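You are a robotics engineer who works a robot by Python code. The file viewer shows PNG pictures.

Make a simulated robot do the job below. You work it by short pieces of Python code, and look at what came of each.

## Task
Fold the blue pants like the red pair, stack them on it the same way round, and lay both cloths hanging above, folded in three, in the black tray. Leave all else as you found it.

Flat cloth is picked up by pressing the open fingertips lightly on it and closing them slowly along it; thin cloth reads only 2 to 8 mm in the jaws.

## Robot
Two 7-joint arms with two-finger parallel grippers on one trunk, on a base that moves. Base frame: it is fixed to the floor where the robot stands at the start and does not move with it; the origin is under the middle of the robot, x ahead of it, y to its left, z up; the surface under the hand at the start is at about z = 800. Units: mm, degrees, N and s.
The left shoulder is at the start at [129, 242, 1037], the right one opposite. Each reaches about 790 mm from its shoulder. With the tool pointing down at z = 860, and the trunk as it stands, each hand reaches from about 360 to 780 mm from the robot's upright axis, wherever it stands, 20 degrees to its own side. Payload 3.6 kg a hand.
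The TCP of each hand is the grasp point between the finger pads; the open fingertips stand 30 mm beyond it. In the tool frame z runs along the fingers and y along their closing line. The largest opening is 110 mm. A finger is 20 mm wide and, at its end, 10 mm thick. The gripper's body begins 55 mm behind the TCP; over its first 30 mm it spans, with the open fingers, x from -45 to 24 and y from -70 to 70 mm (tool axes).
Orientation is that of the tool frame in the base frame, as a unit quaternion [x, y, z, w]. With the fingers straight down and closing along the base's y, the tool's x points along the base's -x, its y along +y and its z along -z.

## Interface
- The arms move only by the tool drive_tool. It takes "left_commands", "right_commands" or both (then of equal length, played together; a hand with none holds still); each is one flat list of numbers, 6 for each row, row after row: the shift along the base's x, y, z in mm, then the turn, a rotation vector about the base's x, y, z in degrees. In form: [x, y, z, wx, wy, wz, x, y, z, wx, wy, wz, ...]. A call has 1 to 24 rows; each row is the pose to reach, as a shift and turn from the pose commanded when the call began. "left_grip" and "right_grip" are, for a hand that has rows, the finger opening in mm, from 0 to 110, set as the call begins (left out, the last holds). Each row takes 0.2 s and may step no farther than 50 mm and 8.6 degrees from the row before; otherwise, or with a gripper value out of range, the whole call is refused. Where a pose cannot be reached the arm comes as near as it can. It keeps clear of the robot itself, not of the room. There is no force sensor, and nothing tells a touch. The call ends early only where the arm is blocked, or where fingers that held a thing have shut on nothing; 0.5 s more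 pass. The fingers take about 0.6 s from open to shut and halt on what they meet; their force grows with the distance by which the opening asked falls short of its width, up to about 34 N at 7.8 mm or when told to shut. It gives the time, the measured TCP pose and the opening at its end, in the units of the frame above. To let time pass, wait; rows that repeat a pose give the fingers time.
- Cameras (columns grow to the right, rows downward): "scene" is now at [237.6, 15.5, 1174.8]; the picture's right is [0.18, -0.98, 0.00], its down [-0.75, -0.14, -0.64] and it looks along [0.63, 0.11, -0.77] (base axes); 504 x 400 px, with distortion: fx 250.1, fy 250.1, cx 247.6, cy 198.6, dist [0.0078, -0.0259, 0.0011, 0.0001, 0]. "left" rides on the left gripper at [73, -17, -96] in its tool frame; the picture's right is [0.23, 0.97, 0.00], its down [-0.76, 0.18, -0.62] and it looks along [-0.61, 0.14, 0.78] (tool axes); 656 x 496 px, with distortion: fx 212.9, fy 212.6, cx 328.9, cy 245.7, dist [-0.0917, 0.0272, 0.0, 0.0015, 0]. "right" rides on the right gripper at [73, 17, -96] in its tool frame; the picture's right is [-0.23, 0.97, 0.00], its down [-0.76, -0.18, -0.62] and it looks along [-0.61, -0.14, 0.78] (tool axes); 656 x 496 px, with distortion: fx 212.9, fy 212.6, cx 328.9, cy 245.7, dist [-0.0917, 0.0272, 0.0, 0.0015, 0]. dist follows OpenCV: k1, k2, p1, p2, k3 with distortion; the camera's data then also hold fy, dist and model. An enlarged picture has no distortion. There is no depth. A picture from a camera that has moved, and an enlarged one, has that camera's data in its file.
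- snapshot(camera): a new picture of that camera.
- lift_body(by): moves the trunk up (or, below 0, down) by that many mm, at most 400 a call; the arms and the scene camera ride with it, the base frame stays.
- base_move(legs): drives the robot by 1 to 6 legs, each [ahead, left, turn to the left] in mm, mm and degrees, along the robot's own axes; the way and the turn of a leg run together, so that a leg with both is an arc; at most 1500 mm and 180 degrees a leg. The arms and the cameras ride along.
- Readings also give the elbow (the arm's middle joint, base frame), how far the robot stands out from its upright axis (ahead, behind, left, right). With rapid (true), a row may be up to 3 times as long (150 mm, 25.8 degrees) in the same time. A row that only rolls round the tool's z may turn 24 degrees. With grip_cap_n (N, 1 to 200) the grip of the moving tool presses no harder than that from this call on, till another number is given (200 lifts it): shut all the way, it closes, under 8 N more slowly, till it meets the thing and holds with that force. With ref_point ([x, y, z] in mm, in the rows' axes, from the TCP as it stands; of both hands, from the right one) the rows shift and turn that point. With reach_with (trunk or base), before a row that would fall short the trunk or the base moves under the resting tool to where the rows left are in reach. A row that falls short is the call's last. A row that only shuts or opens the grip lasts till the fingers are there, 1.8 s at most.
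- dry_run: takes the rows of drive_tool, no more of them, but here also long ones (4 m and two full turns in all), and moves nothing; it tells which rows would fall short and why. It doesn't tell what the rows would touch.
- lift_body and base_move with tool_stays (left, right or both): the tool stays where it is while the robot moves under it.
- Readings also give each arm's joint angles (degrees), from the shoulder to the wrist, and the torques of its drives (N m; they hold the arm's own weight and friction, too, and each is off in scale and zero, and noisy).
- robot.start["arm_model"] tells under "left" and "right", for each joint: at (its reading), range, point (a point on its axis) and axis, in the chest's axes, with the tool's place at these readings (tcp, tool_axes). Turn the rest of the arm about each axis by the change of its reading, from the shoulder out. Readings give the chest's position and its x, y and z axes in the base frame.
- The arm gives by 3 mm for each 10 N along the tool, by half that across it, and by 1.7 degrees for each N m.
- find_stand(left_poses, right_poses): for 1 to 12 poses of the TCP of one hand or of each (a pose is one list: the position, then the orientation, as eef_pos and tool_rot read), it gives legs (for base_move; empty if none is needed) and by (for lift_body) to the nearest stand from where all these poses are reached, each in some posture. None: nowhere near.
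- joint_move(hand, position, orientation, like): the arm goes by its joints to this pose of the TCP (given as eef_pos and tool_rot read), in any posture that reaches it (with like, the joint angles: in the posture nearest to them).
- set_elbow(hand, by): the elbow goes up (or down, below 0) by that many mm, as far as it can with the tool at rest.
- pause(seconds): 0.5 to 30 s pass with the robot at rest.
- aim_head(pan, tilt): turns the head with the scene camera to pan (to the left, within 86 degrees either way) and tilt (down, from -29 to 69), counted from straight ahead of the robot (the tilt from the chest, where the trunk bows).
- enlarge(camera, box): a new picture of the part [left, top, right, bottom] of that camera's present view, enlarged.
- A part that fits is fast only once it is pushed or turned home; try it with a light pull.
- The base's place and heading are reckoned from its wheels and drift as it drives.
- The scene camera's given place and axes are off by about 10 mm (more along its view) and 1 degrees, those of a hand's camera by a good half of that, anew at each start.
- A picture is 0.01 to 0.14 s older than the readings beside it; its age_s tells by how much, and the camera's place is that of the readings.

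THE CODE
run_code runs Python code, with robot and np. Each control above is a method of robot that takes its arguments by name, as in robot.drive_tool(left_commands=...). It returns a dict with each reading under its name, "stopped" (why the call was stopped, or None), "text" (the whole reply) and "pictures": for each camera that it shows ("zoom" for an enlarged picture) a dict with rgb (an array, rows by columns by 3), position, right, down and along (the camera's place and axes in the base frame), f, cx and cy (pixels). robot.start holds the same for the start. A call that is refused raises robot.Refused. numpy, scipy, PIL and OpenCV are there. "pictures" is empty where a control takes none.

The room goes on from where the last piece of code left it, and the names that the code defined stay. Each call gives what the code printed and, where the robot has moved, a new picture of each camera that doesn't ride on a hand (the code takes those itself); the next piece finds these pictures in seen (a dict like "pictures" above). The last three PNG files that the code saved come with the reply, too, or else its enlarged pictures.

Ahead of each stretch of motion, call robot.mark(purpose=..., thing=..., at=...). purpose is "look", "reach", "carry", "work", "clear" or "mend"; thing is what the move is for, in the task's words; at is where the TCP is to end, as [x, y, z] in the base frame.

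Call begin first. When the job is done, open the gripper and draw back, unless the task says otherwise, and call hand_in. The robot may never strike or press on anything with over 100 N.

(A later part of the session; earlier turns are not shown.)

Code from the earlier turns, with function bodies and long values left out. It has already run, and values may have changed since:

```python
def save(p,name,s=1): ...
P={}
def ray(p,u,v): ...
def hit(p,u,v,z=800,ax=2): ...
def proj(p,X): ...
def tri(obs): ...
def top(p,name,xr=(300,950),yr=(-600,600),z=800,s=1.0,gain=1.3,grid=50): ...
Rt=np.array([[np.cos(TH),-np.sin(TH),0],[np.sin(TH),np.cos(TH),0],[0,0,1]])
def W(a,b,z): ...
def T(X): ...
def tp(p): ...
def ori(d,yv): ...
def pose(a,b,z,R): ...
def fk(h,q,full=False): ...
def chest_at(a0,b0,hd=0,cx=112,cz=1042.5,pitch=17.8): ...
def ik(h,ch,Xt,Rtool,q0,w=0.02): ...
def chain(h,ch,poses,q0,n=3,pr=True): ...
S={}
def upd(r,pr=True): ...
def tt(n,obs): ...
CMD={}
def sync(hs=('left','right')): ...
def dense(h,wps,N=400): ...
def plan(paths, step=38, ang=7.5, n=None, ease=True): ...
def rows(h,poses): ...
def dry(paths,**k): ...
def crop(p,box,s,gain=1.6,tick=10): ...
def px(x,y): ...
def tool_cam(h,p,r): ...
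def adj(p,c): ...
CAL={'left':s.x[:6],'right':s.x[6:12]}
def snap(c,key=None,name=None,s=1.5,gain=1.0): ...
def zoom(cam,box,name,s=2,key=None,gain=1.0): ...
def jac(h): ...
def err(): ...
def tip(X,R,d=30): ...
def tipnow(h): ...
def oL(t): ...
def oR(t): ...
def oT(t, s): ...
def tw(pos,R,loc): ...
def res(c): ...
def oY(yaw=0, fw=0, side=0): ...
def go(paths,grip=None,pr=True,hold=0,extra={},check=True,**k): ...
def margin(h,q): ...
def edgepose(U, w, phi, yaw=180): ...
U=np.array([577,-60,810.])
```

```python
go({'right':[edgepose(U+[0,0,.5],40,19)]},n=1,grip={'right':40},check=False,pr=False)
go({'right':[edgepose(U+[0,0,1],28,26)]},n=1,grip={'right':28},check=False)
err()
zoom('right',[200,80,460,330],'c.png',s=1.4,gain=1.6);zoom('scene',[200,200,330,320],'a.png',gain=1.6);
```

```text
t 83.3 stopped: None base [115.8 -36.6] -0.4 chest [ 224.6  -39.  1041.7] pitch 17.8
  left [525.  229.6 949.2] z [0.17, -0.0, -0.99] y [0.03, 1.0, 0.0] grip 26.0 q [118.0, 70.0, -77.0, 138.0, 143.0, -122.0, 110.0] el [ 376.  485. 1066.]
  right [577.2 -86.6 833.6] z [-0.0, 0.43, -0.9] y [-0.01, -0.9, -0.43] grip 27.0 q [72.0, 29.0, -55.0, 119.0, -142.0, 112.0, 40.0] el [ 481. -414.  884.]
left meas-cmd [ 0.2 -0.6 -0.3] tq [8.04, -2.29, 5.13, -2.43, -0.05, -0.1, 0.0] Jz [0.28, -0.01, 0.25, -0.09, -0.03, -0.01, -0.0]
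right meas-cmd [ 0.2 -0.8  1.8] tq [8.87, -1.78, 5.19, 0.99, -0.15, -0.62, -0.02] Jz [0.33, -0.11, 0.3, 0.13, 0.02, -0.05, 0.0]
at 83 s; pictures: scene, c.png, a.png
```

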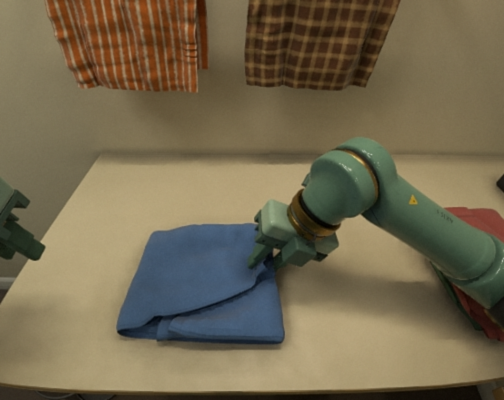

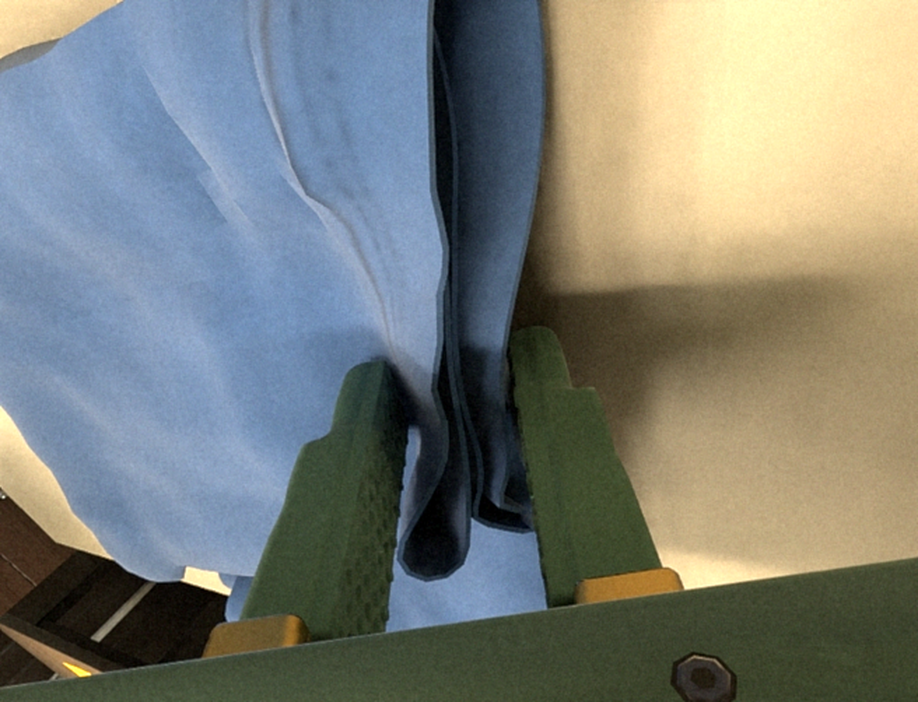

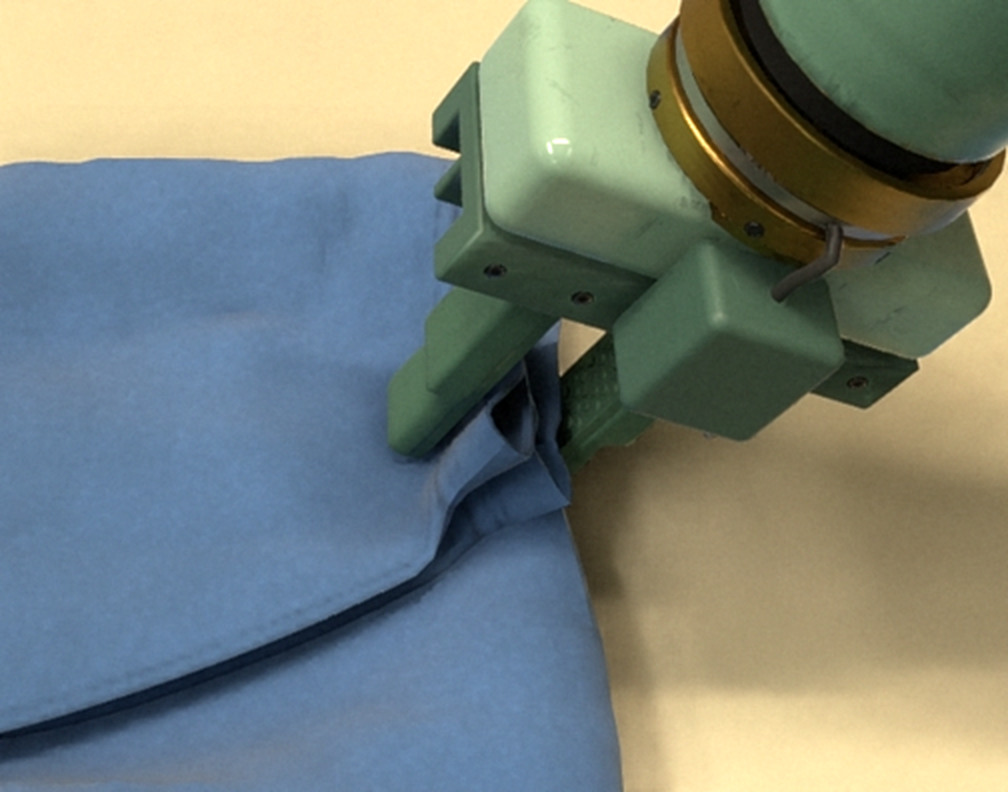

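```python
go({'right':[edgepose(U+[0,0,-1],14,32)]},n=2,grip={'right':0},check=False,hold=1,extra={'grip_cap_n':30})
err()
zoom('right',[200,80,460,330],'c.png',s=1.4,gain=1.6);zoom('scene',[200,200,330,360],'a.png',gain=1.6);snap('left','l21','b.png');
```

```text
t 84.5 stopped: None base [115.9 -36.6] -0.4 chest [ 221.5  -34.7 1043.1] pitch 17.6
  left [523.1 233.6 948. ] z [0.17, -0.01, -0.99] y [0.03, 1.0, -0.0] grip 26.0 q [118.0, 70.0, -77.0, 138.0, 142.0, -122.0, 110.0] el [ 376.  485. 1066.]
  right [577.9 -80.3 835.7] z [0.01, 0.53, -0.85] y [0.0, -0.85, -0.53] grip 10.5 q [67.0, 30.0, -50.0, 120.0, -140.0, 107.0, 39.0] el [ 466. -418.  867.]
left meas-cmd [-1.7  3.4 -1.5] tq [8.31, -2.31, 5.29, -2.43, 0.0, -0.14, 0.05] Jz [0.28, -0.01, 0.25, -0.08, -0.03, -0.01, -0.0]
right meas-cmd [0.9 1.5 5. ] tq [-13.76, -5.77, 2.12, 1.2, -0.06, -0.22, -0.08] Jz [0.34, -0.13, 0.3, 0.15, 0.03, -0.06, 0.0]
at 85 s; pictures: scene, c.png, a.png, b.png
```

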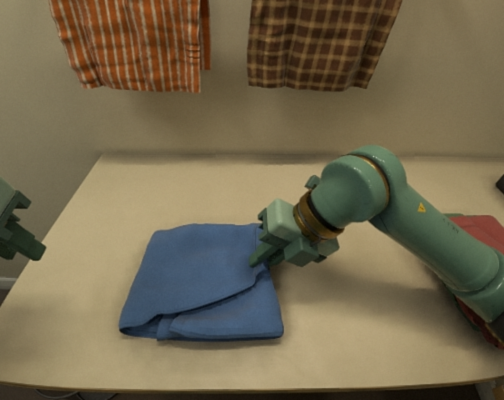

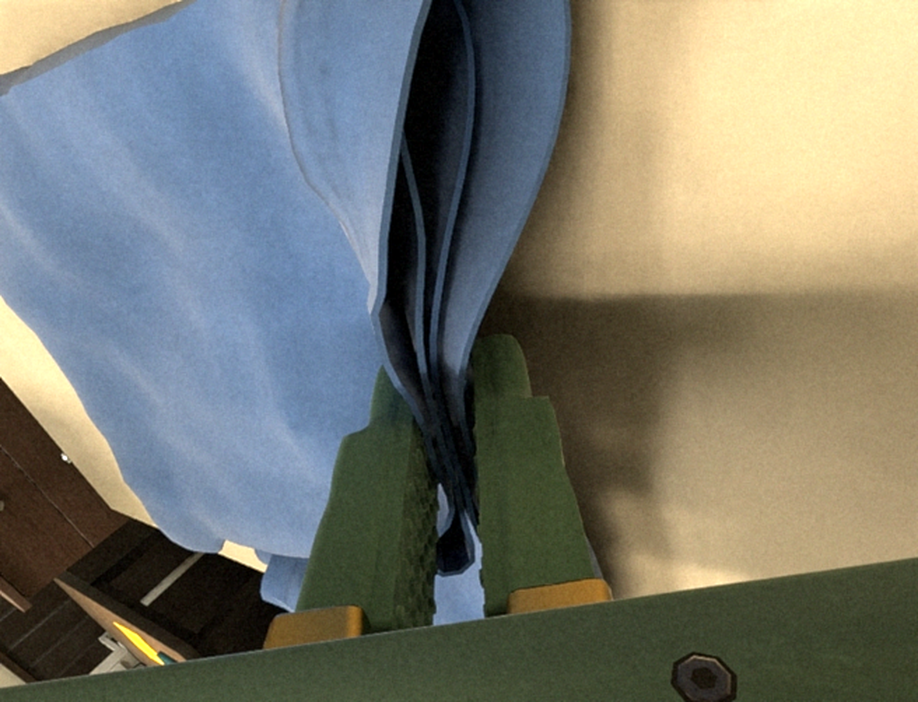

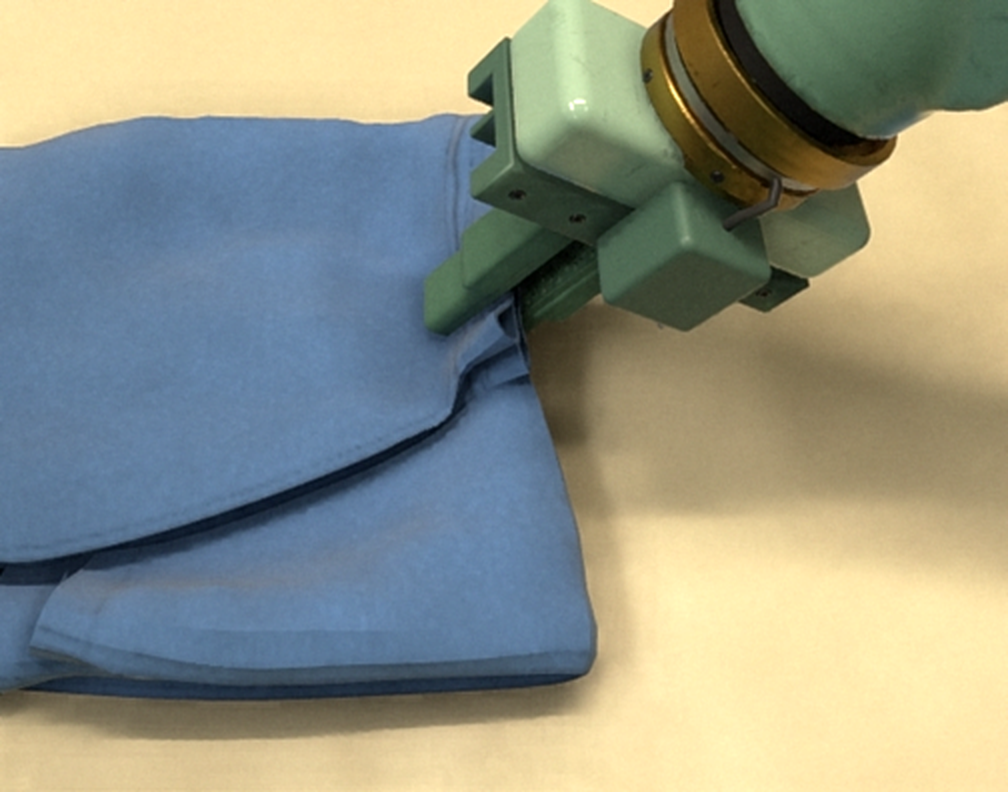

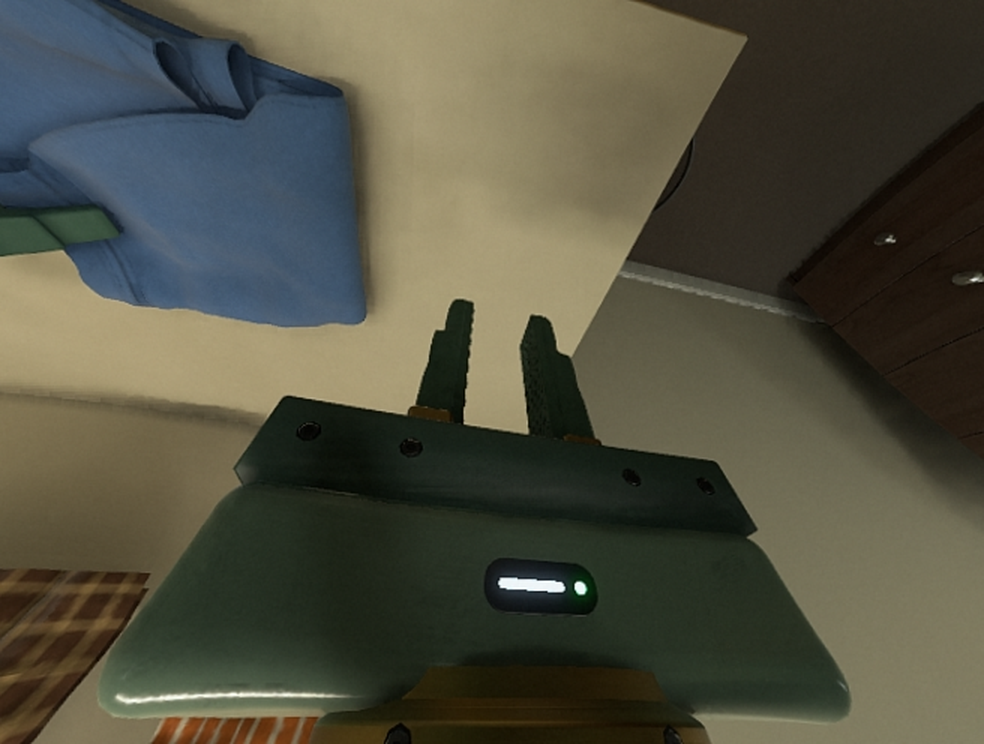

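```python
robot.mark(purpose='mend',thing='right elbow off the red pair',at=S['right_eef_pos'])
r=upd(robot.set_elbow(hand='right',by=190));print([l for l in r['text'].split('\n') if not l.startswith(('left_','right_','chest','trunk','robot x','stands','head'))])
err()
snap('scene','s22','a.png',2);zoom('right',[200,80,460,330],'c.png',s=1.4,gain=1.6);
```

```text
t 86.5 stopped: None base [115.8 -36.6] -0.4 chest [ 224.9  -38.7 1041.3] pitch 17.9
  left [524.4 230.  950. ] z [0.17, -0.0, -0.99] y [0.03, 1.0, 0.0] grip 26.0 q [118.0, 70.0, -77.0, 138.0, 143.0, -123.0, 110.0] el [ 376.  485. 1066.]
  right [576.5 -81.6 834. ] z [0.0, 0.54, -0.84] y [0.0, -0.84, -0.54] grip 11.0 q [113.0, 39.0, -104.0, 120.0, -99.0, 54.0, 62.0] el [ 500. -458. 1053.]
['time: 86.5']
left meas-cmd [-0.4 -0.1  0.5] tq [7.97, -1.62, 5.13, -2.42, -0.13, -0.06, -0.02] Jz [0.28, -0.01, 0.25, -0.09, -0.03, -0.01, -0.0]
right meas-cmd [-0.5  0.2  3.3] tq [9.23, -1.2, 4.54, -0.96, -0.12, 0.68, -0.04] Jz [0.33, 0.02, 0.37, 0.01, 0.02, -0.08, 0.0]
at 86 s; pictures: scene, a.png, c.png
```

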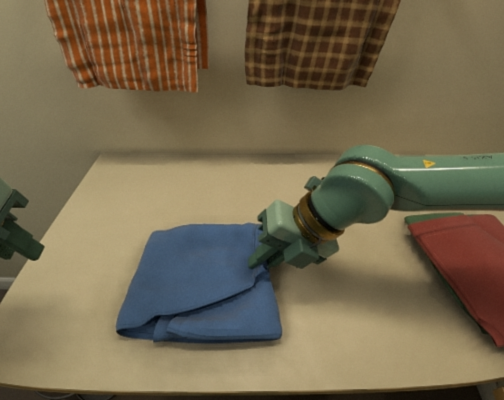

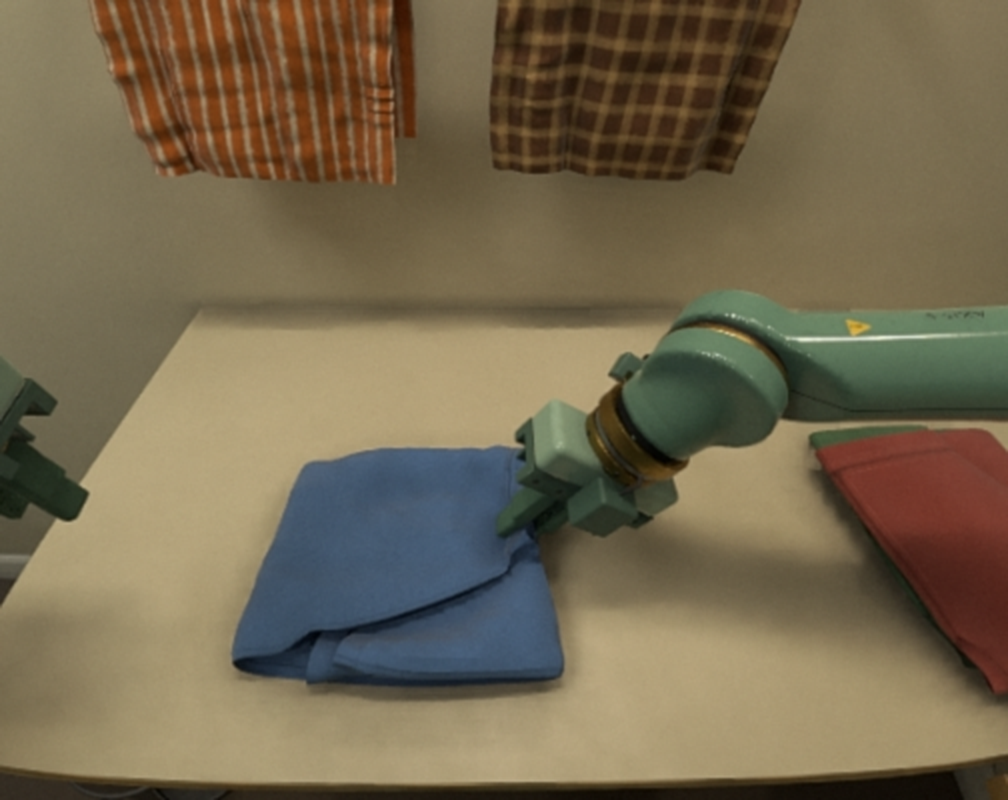

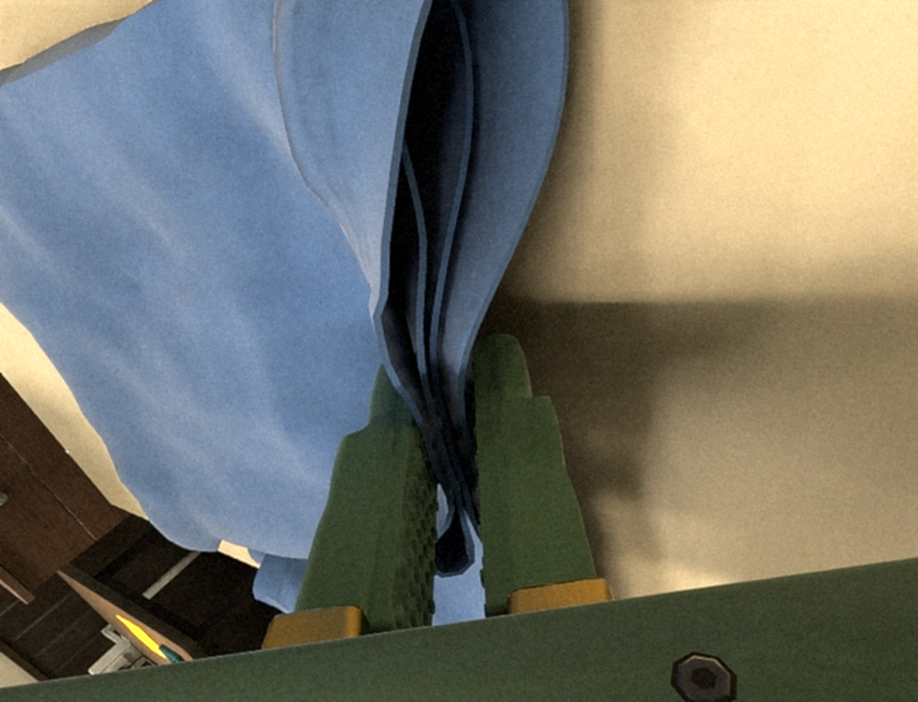

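```python
robot.mark(purpose='look',thing='red pair',at=S['right_eef_pos'])
upd(robot.aim_head(pan=-35,tilt=52),False)
snap('scene','s23','a.png',2)
top(tp(P['s23']),'b.png',xr=(380,760),yr=(-640,-280),z=842,s=2.2,grid=25)
top(tp(adj(P['z_red'],CAL['scene'])),'c.png',xr=(380,760),yr=(-640,-280),z=842,s=2.2,grid=25);
```

```text
at 88 s; pictures: scene, a.png, b.png, c.png
```

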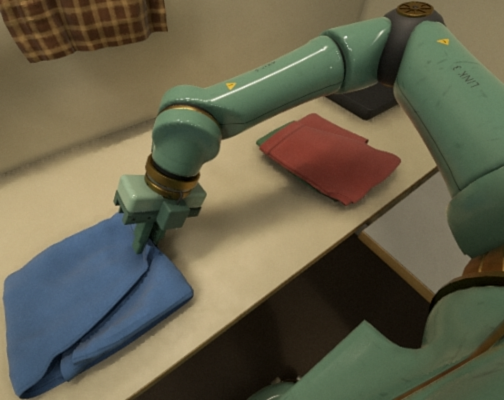

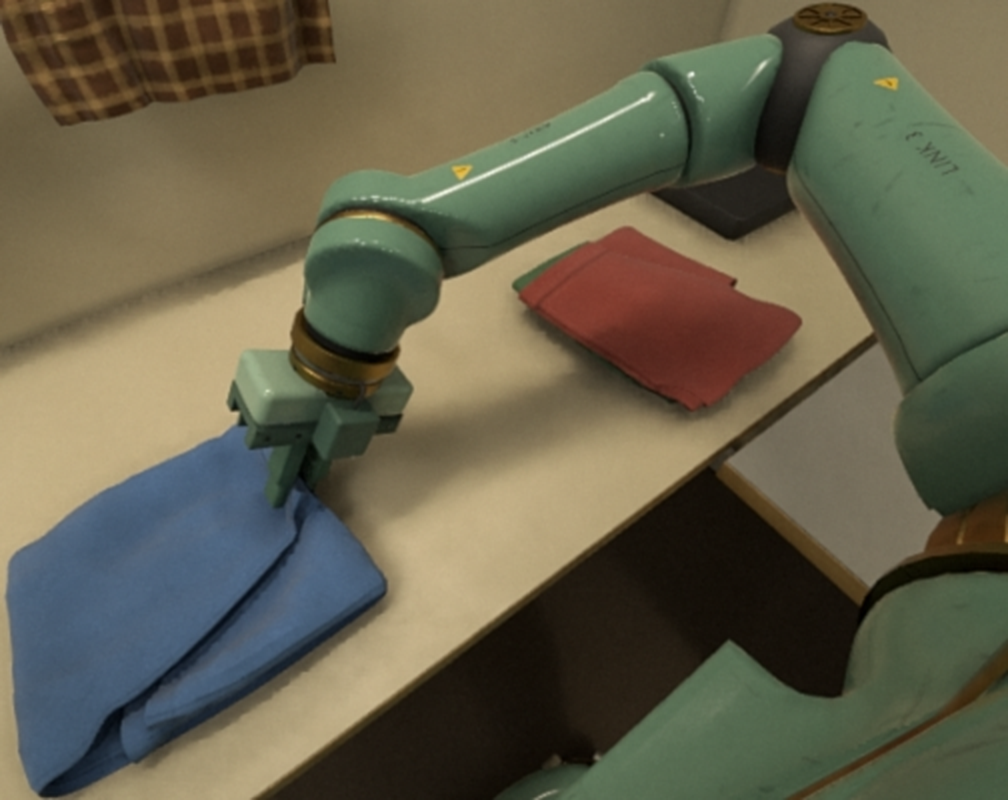

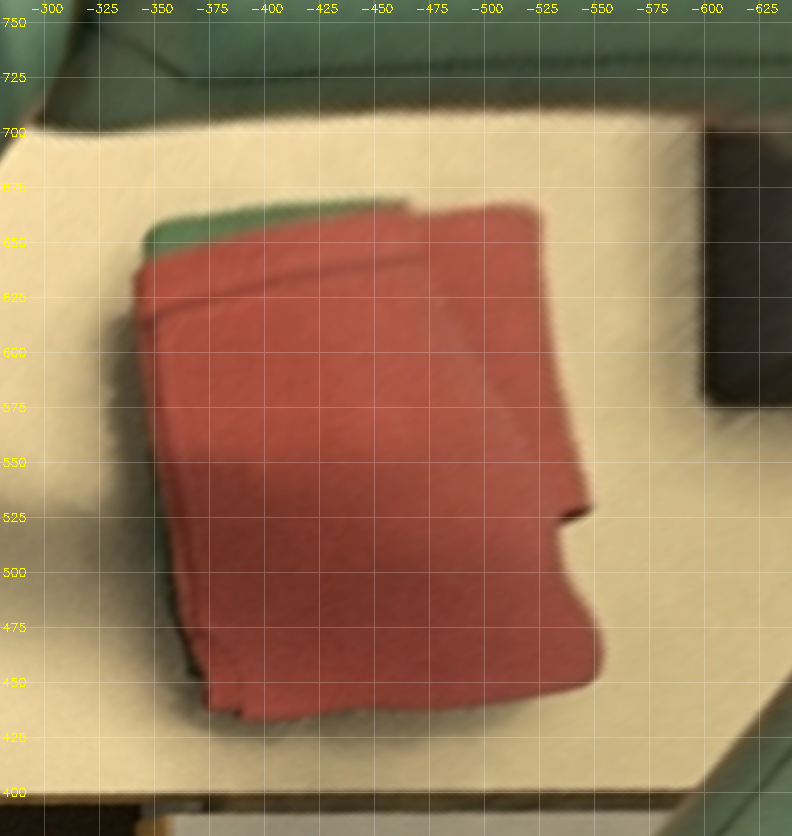

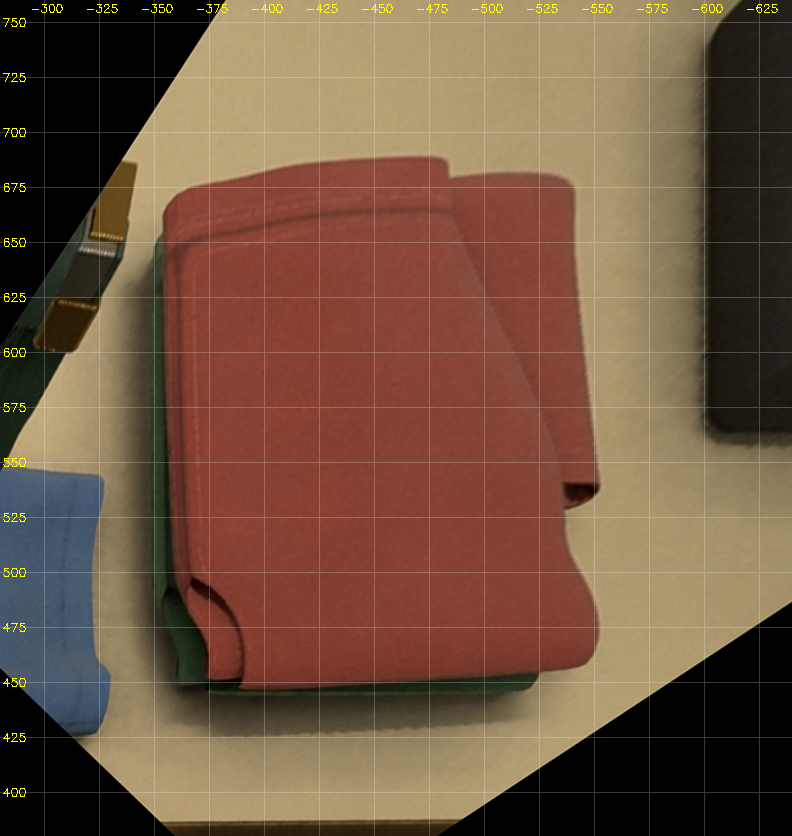

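```python
def chest_now(): return T(S['chest position']),Rt.T@np.array(S['chest axes']).T
def sim(h,poses,q0=None,ch=None):
    ch=ch or chest_now();q=np.array(S[h+'_joint angles'] if q0 is None else q0,float);out=[]
    for X,R in poses:
        q,e,el=ik(h,ch,X,R,q);out.append((q,e,el,ch[1]@fk(h,q,True)[2][5]+ch[0]))
    return out
def preview(paths,ch=None,q0=None,every=3,**k):
    pl=plan(paths,**k)
    for h,p in pl.items():
        o=sim(h,p,ch=ch,q0=None if q0 is None else q0[h])
        for i,(q,e,el,wr) in enumerate(o):
            if i%every==every-1 or i==len(o)-1: print(' ',h,i+1,p[i][0].round(0),'err %.0f'%e,q.round(0),'el',el.round(0),'wr',wr.round(0))
_go=go
def go(paths,elmin=935,**k):
    pl=plan(paths,**{a:b for a,b in k.items() if a in('step','ang','n','ease')})
    for h,p in pl.items():
        for q,e,el,wr in sim(h,p):
            if el[2]<elmin and el[0]>330 and el[1]<420: raise RuntimeError('not moved: %s elbow would sink to %s'%(h,el))
    return _go(paths,**k)
sync(['right'])
print(tipnow('right'))
def oC(yaw,phi): return oY(180+yaw,0,-phi)
for lean,zt in [(-15,1040),(-25,1040),(0,1035)]:
    pa={'right':[tip([577,-58,850],oC(0,32)),tip([577,0,950],oC(0,22)),tip([575,0,1020],oC(10,10)),tip([540,-220,1045],oC(55,0)),tip([470,-430,zt],oC(94,lean)),tip([540,-428,985],oC(94,lean*.3)),tip([610,-424,905],oC(94,20)),tip([627,-423,860],oC(94,32))]}
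    print(lean);dry(pa)
preview(pa)
```

```text
[576.6 -65.1 808.9]
-15
28 rows: every row is in reach
-25
28 rows: every row is in reach
0
27 rows: right hand would fall short: row 17 (row 17: joint 1, 6 at its end (1 is at the shoulder); short by 9.0 mm and 3.0 degrees; another posture of the arm reaches the last pose; with reach_with the robot looks for a place from which the rows are in reach)
  right 3 [577. -48. 919.] err 0 [124.  31. -99. 116. -91.  66.  63.] el [ 512. -417. 1112.] wr [ 577. -136. 1087.]
  right 6 [ 577.   -7. 1021.] err 0 [139.  16. -95.  98. -82.  89.  49.] el [ 507. -338. 1191.] wr [ 581.  -58. 1204.]
  right 9 [ 570.  -39. 1063.] err 0 [146.  15. -97.  93. -82. 104.  20.] el [ 485. -335. 1225.] wr [ 577.  -62. 1252.]
  right 12 [ 551. -165. 1074.] err 0 [ 153.   34. -101.  107.  -85.  113.  -12.] el [ 437. -433. 1227.] wr [ 554. -171. 1264.]
  right 15 [ 521. -287. 1074.] err 0 [ 164.   55. -110.  118.  -94.  124.  -48.] el [ 362. -520. 1198.] wr [ 521. -287. 1264.]
  right 18 [ 478. -410. 1069.] err 0 [ 167.   78. -108.  120. -129.  161. -108.] el [ 295. -580. 1112.] wr [ 478. -410. 1259.]
  right 21 [ 514. -429. 1034.] err 0 [ 158.   79. -108.  117. -127.  150. -114.] el [ 302. -581. 1099.] wr [ 514. -429. 1224.]
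  right 24 [ 602. -424.  957.] err 0 [ 138.   62. -112.   96. -120.  136. -113.] el [ 390. -545. 1112.] wr [ 650. -421. 1140.]
  right 27 [ 643. -422.  885.] err 0 [ 126.   46. -120.   72. -117.  140. -127.] el [ 468. -488. 1096.] wr [ 743. -415. 1046.]
at 88 s; pictures: scene
```

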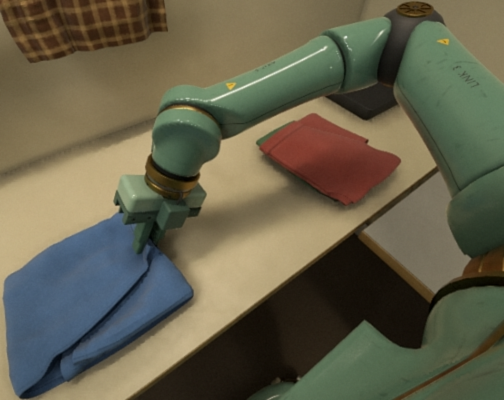

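```python
robot.mark(purpose='carry',thing='folded blue pants',at=list(W(643,-422,885)))
go({'right':[tip([577,-64,835],oC(0,32)),tip([577,-60,885],oC(0,30))]},step=18)
snap('scene','s24','a.png',2);zoom('right',[200,80,460,330],'c.png',s=1.4,gain=1.6);zoom('scene',[60,170,240,340],'b.png',gain=1.7);
```

```text
t 89.3 stopped: None base [115.8 -36.6] -0.4 chest [ 225.2  -38.8 1041.3] pitch 17.9
  left [524.8 230.  949.6] z [0.17, -0.0, -0.99] y [0.03, 1.0, 0.0] grip 26.0 q [118.0, 70.0, -77.0, 138.0, 143.0, -123.0, 110.0] el [ 376.  485. 1066.]
  right [577.1 -75.9 907.9] z [-0.01, 0.49, -0.87] y [-0.0, -0.87, -0.49] grip 10.5 q [122.0, 37.0, -99.0, 119.0, -92.0, 65.0, 60.0] el [ 500. -447. 1098.]
at 92 s; pictures: scene, a.png, c.png, b.png
```

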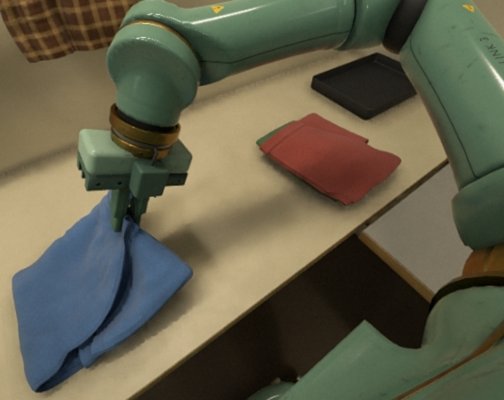

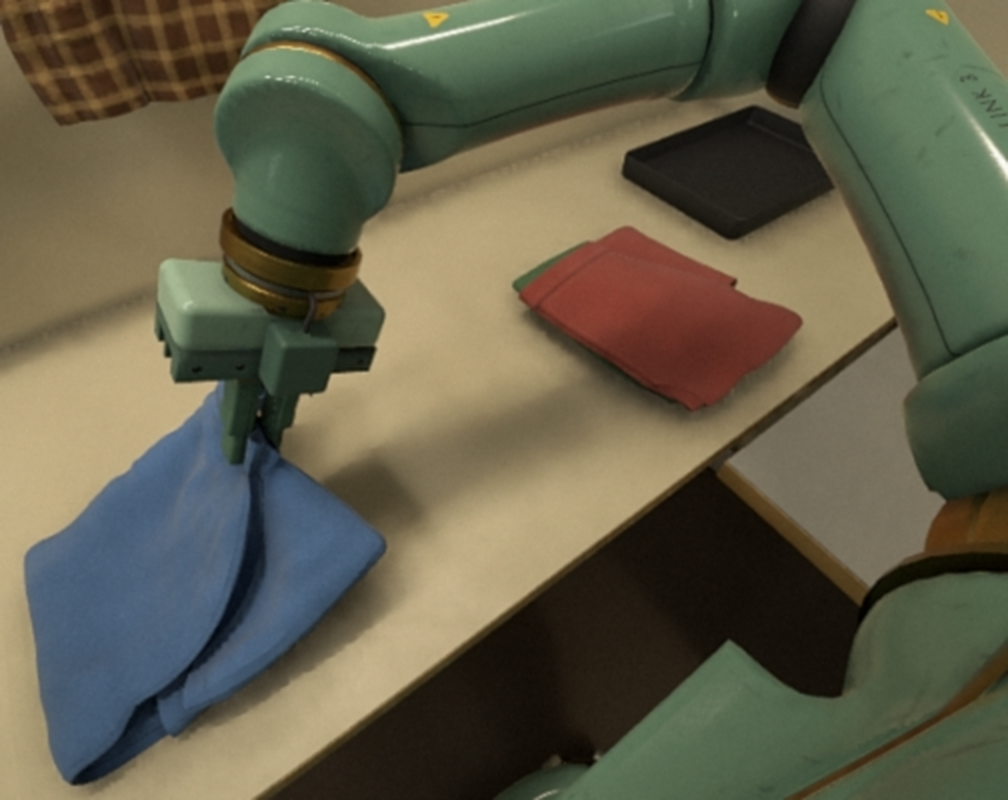

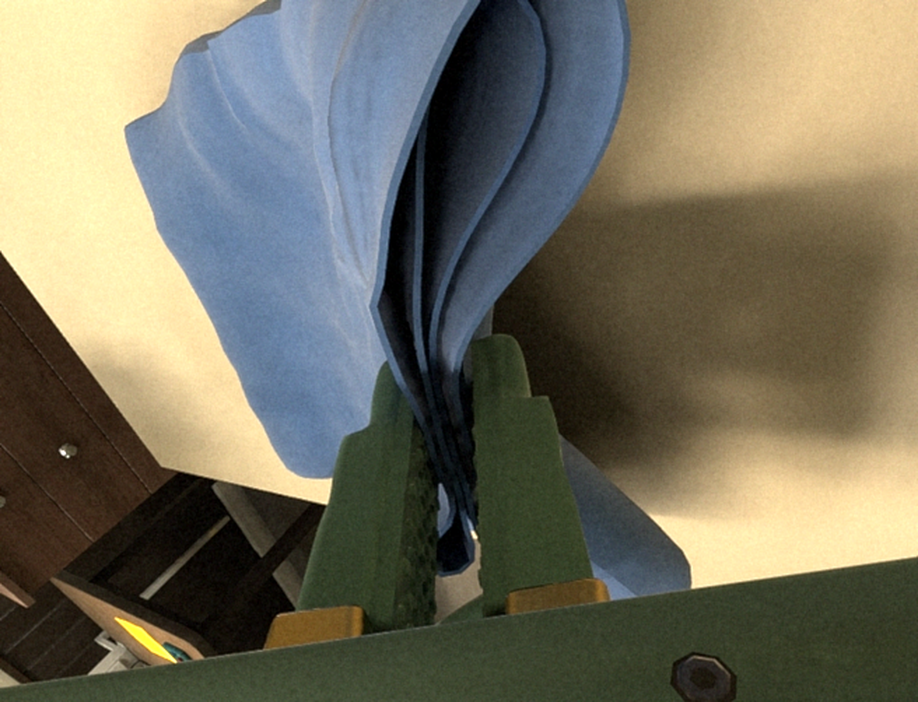

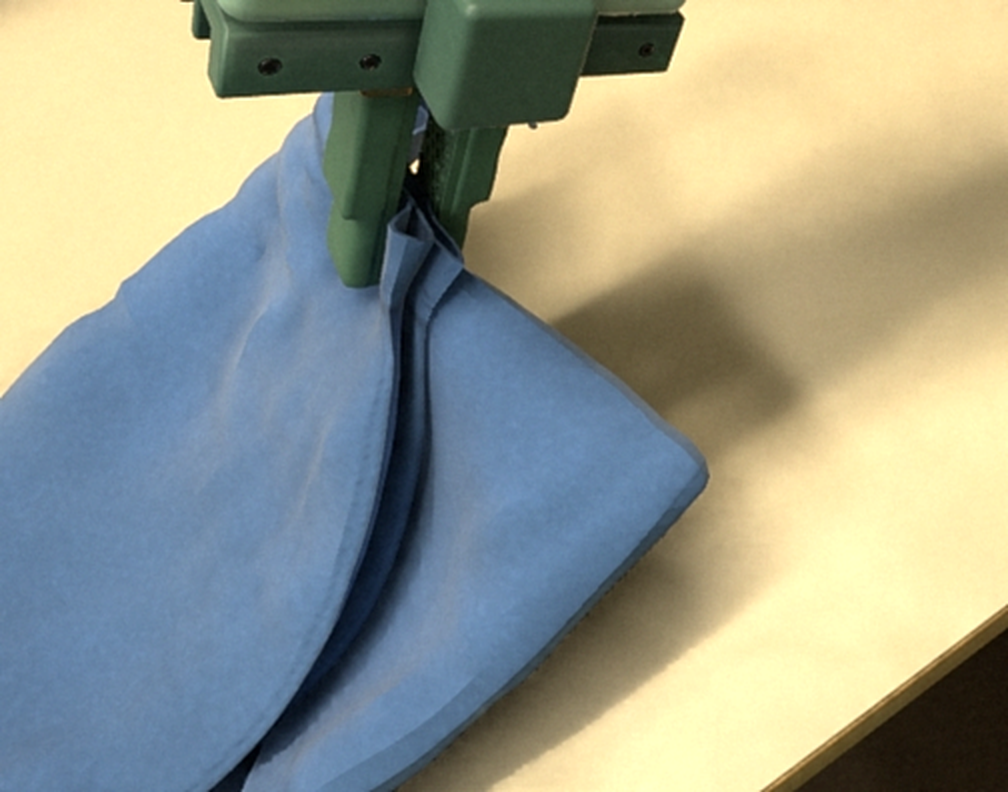

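```python
print(S['time'],T(S['right_eef_pos']),S['right_grip_width'],CMD['right'][0])
pa={'right':[tip([577,-40,950],oC(0,22)),tip([572,-40,1015],oC(8,10)),tip([550,-140,1045],oC(40,0))]}
go(pa,step=28)
snap('scene','s25','a.png',2);snap('right','r25','c.png');snap('left','l25','b.png');
```

```text
89.3 [577.1 -75.9 907.9] 10.5 [577. -75. 911.]
t 98.0 stopped: None base [115.8 -36.6] -0.4 chest [ 224.7  -39.  1042.3] pitch 17.8
  left [525.1 230.  949.3] z [0.17, -0.0, -0.99] y [0.03, 1.0, 0.0] grip 26.0 q [118.0, 70.0, -77.0, 138.0, 143.0, -122.0, 110.0] el [ 375.  486. 1066.]
  right [ 549.4 -140.8 1072.7] z [0.01, -0.01, -1.0] y [0.64, -0.77, 0.02] grip 10.0 q [154.0, 29.0, -101.0, 106.0, -86.0, 112.0, -3.0] el [ 445. -408. 1239.]
at 100 s; pictures: scene, a.png, c.png, b.png
```

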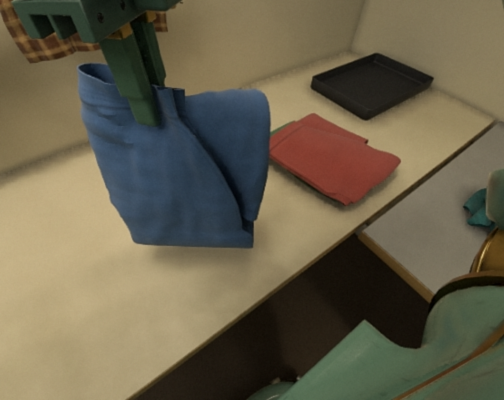

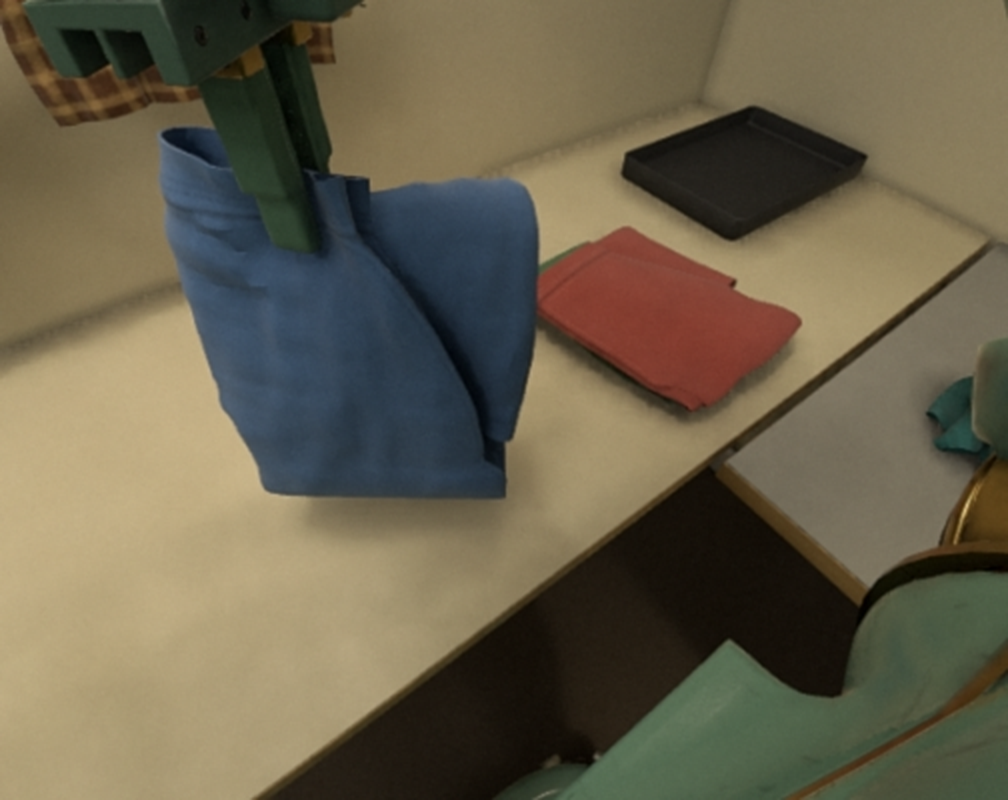

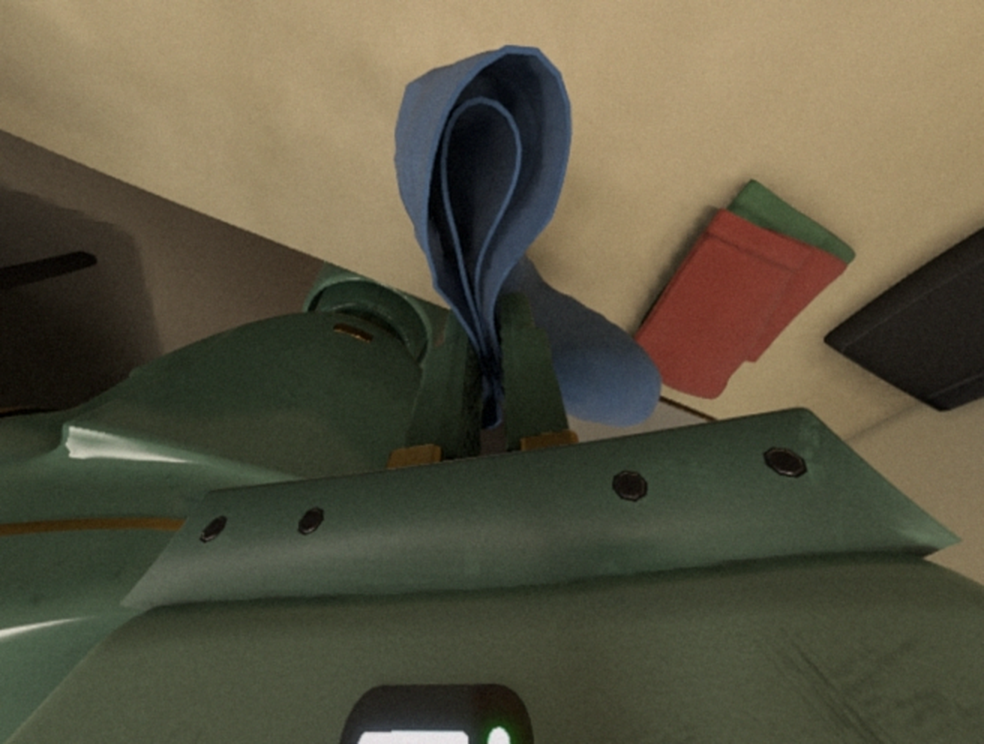

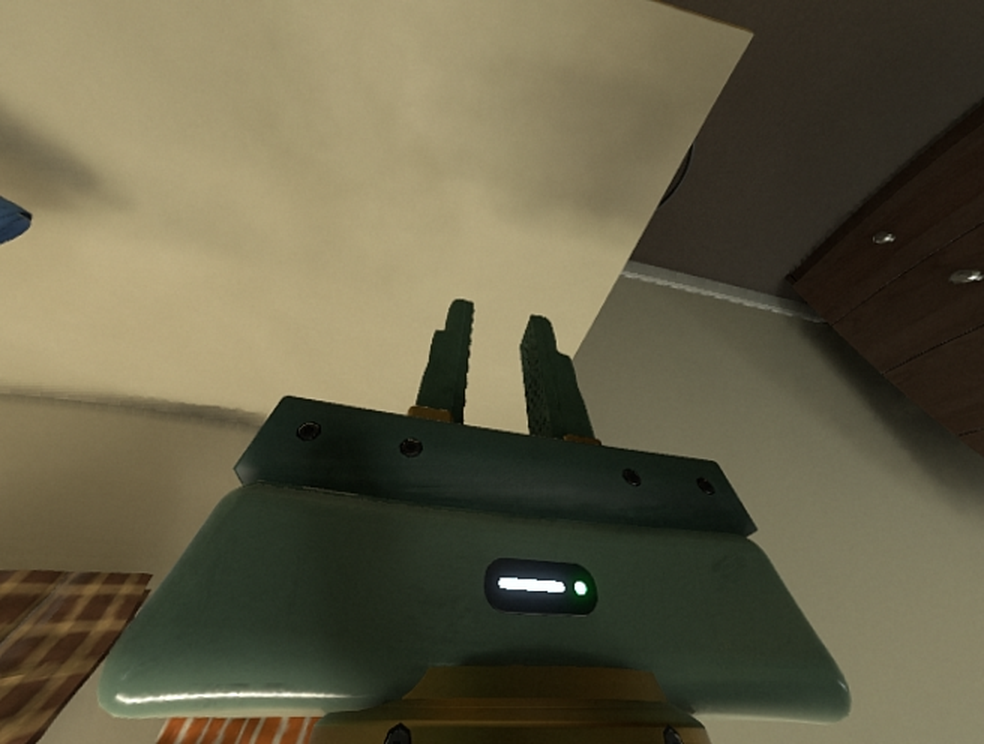

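```python
s,r_=P['s25'],P['r25']
tt('packet low right',[(s,505/2,497/2),(P['l25'],31/1.5,216/1.5)])
n=np.array([np.sin(np.radians(40)),-np.cos(np.radians(40)),0])
def hitplane(p,u,v,X0,n):
    d=T(ray(p,u,v));o=T(p['position']);return o+d*((np.array(X0)-o)@n)/(d@n)
print('low left',hitplane(s,268/2,492/2,[549,-141,900],n),'low right',hitplane(s,505/2,497/2,[549,-141,900],n))
tt('red waist centre',[(s if False else P['s24'],519/2,296/2),(r_,721/1.5,209/1.5)])
tt('green waist centre',[(P['s24'],513/2,286/2),(r_,752/1.5,180/1.5)])
tt('red far right',[(s,629/2,226/2),(r_,846/1.5,264/1.5)])
tt('red near right',[(s,801/2,321/2),(r_,716/1.5,397/1.5)])
tt('red hem',[(s,736/2,282/2),(r_,757/1.5,361/1.5)])
for z in [835]:
    print([T(hit(s,u/2,v/2,z)) for u,v in [(624,155),(742,222),(867,156),(751,105)]])
print([T(hit(s,u/2,v/2,801)) for u,v in [(623,173),(733,239),(861,175)]])
print('side wall',[T(hit(s,u/2,v/2,800)) for u,v in [(700,100),(992,240)]])
top(tp(r_),'a.png',xr=(380,850),yr=(-950,-280),z=838,s=1.5,grid=25);
```

```text
packet low right [ 572.7 -221.5  738.9] [66.7 66.7]
low left [663.1 -45.2 704.8] low right [ 471.  -206.4  820.8]
red waist centre [ 660.  -360.9  814.4] [2.1 2.1]
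green waist centre [ 700.1 -383.8  790.9] [1.8 1.8]
red far right [ 695.8 -565.7  805.5] [4. 4.]
red near right [ 464.1 -603.7  802.7] [0.5 0.5]
red hem [ 545.9 -594.6  806. ] [0.5 0.5]
[array([ 801. , -654.7,  835. ]), array([ 598.1, -655. ,  835. ]), array([ 604.5, -955.7,  835. ]), array([ 809.7, -956.2,  835. ])]
[array([ 808.4, -669.7,  801. ]), array([ 606.5, -668.8,  801. ]), array([ 603.7, -973.2,  801. ])]
side wall [array([ 924.6, -981.1,  800. ]), array([ 408.8, -974.1,  800. ])]
at 100 s; pictures: a.png
```

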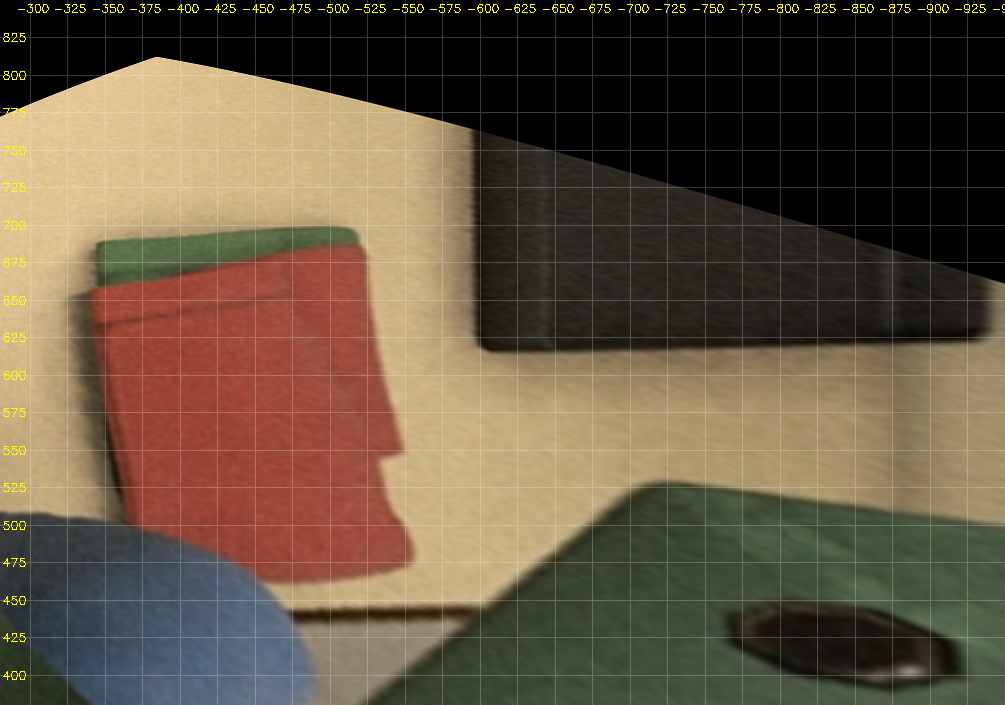

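```python
tt('packet low left',[(s,266/2,490/2),(P['l25'],31/1.5,216/1.5)])
pa={'right':[tip([515,-290,1056],oC(70,-7)),tip([468,-436,1054],oC(94,-14))]}
preview(pa,step=30);dry(pa,step=30)
```

```text
packet low left [562.3 -59.3 853.8] [1.7 1.7]
  right 3 [ 534. -208. 1082.] err 0 [ 159.   41. -104.  114.  -89.  116.  -23.] el [ 405. -464. 1231.] wr [ 524. -203. 1272.]
  right 6 [ 511. -290. 1086.] err 0 [ 167.   56. -108.  122.  -97.  124.  -50.] el [ 349. -524. 1202.] wr [ 489. -282. 1274.]
  right 9 [ 485. -370. 1085.] err 0 [ 167.   74. -102.  126. -115.  143.  -84.] el [ 303. -573. 1131.] wr [ 450. -367. 1272.]
  right 12 [ 461. -437. 1083.] err 6 [ 167.   88.  -97.  125. -135.  161. -121.] el [ 263. -592. 1070.] wr [ 415. -440. 1265.]
12 rows: every row is in reach
at 100 s; pictures: scene
```

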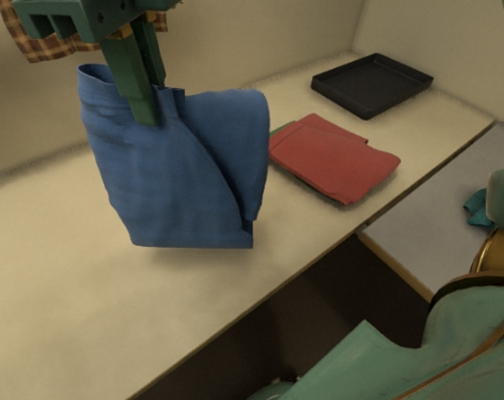

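```python
for z in (835,845,855): print(T(hit(s,505/2,497/2,z)))
pa={'right':[tip([520,-290,1056],oC(70,-7)),tip([480,-432,1054],oC(94,-13))]}
go(pa,step=30)
snap('scene','s26','a.png',2);snap('right','r26','c.png');
```

```text
[ 465.4 -201.9  835. ]
[ 461.4 -198.7  845. ]
[ 457.4 -195.5  855. ]
t 103.2 stopped: None base [115.8 -36.6] -0.4 chest [ 224.9  -39.4 1042.2] pitch 17.8
  left [525.1 229.8 949.2] z [0.17, -0.0, -0.99] y [0.03, 1.0, 0.0] grip 26.0 q [118.0, 70.0, -77.0, 138.0, 143.0, -122.0, 110.0] el [ 375.  486. 1066.]
  right [ 473.3 -433.9 1079.5] z [0.23, 0.01, -0.97] y [0.97, 0.06, 0.23] grip 10.0 q [159.0, 86.0, -91.0, 124.0, -137.0, 162.0, -121.0] el [ 271. -590. 1076.]
at 105 s; pictures: scene, a.png, c.png
```

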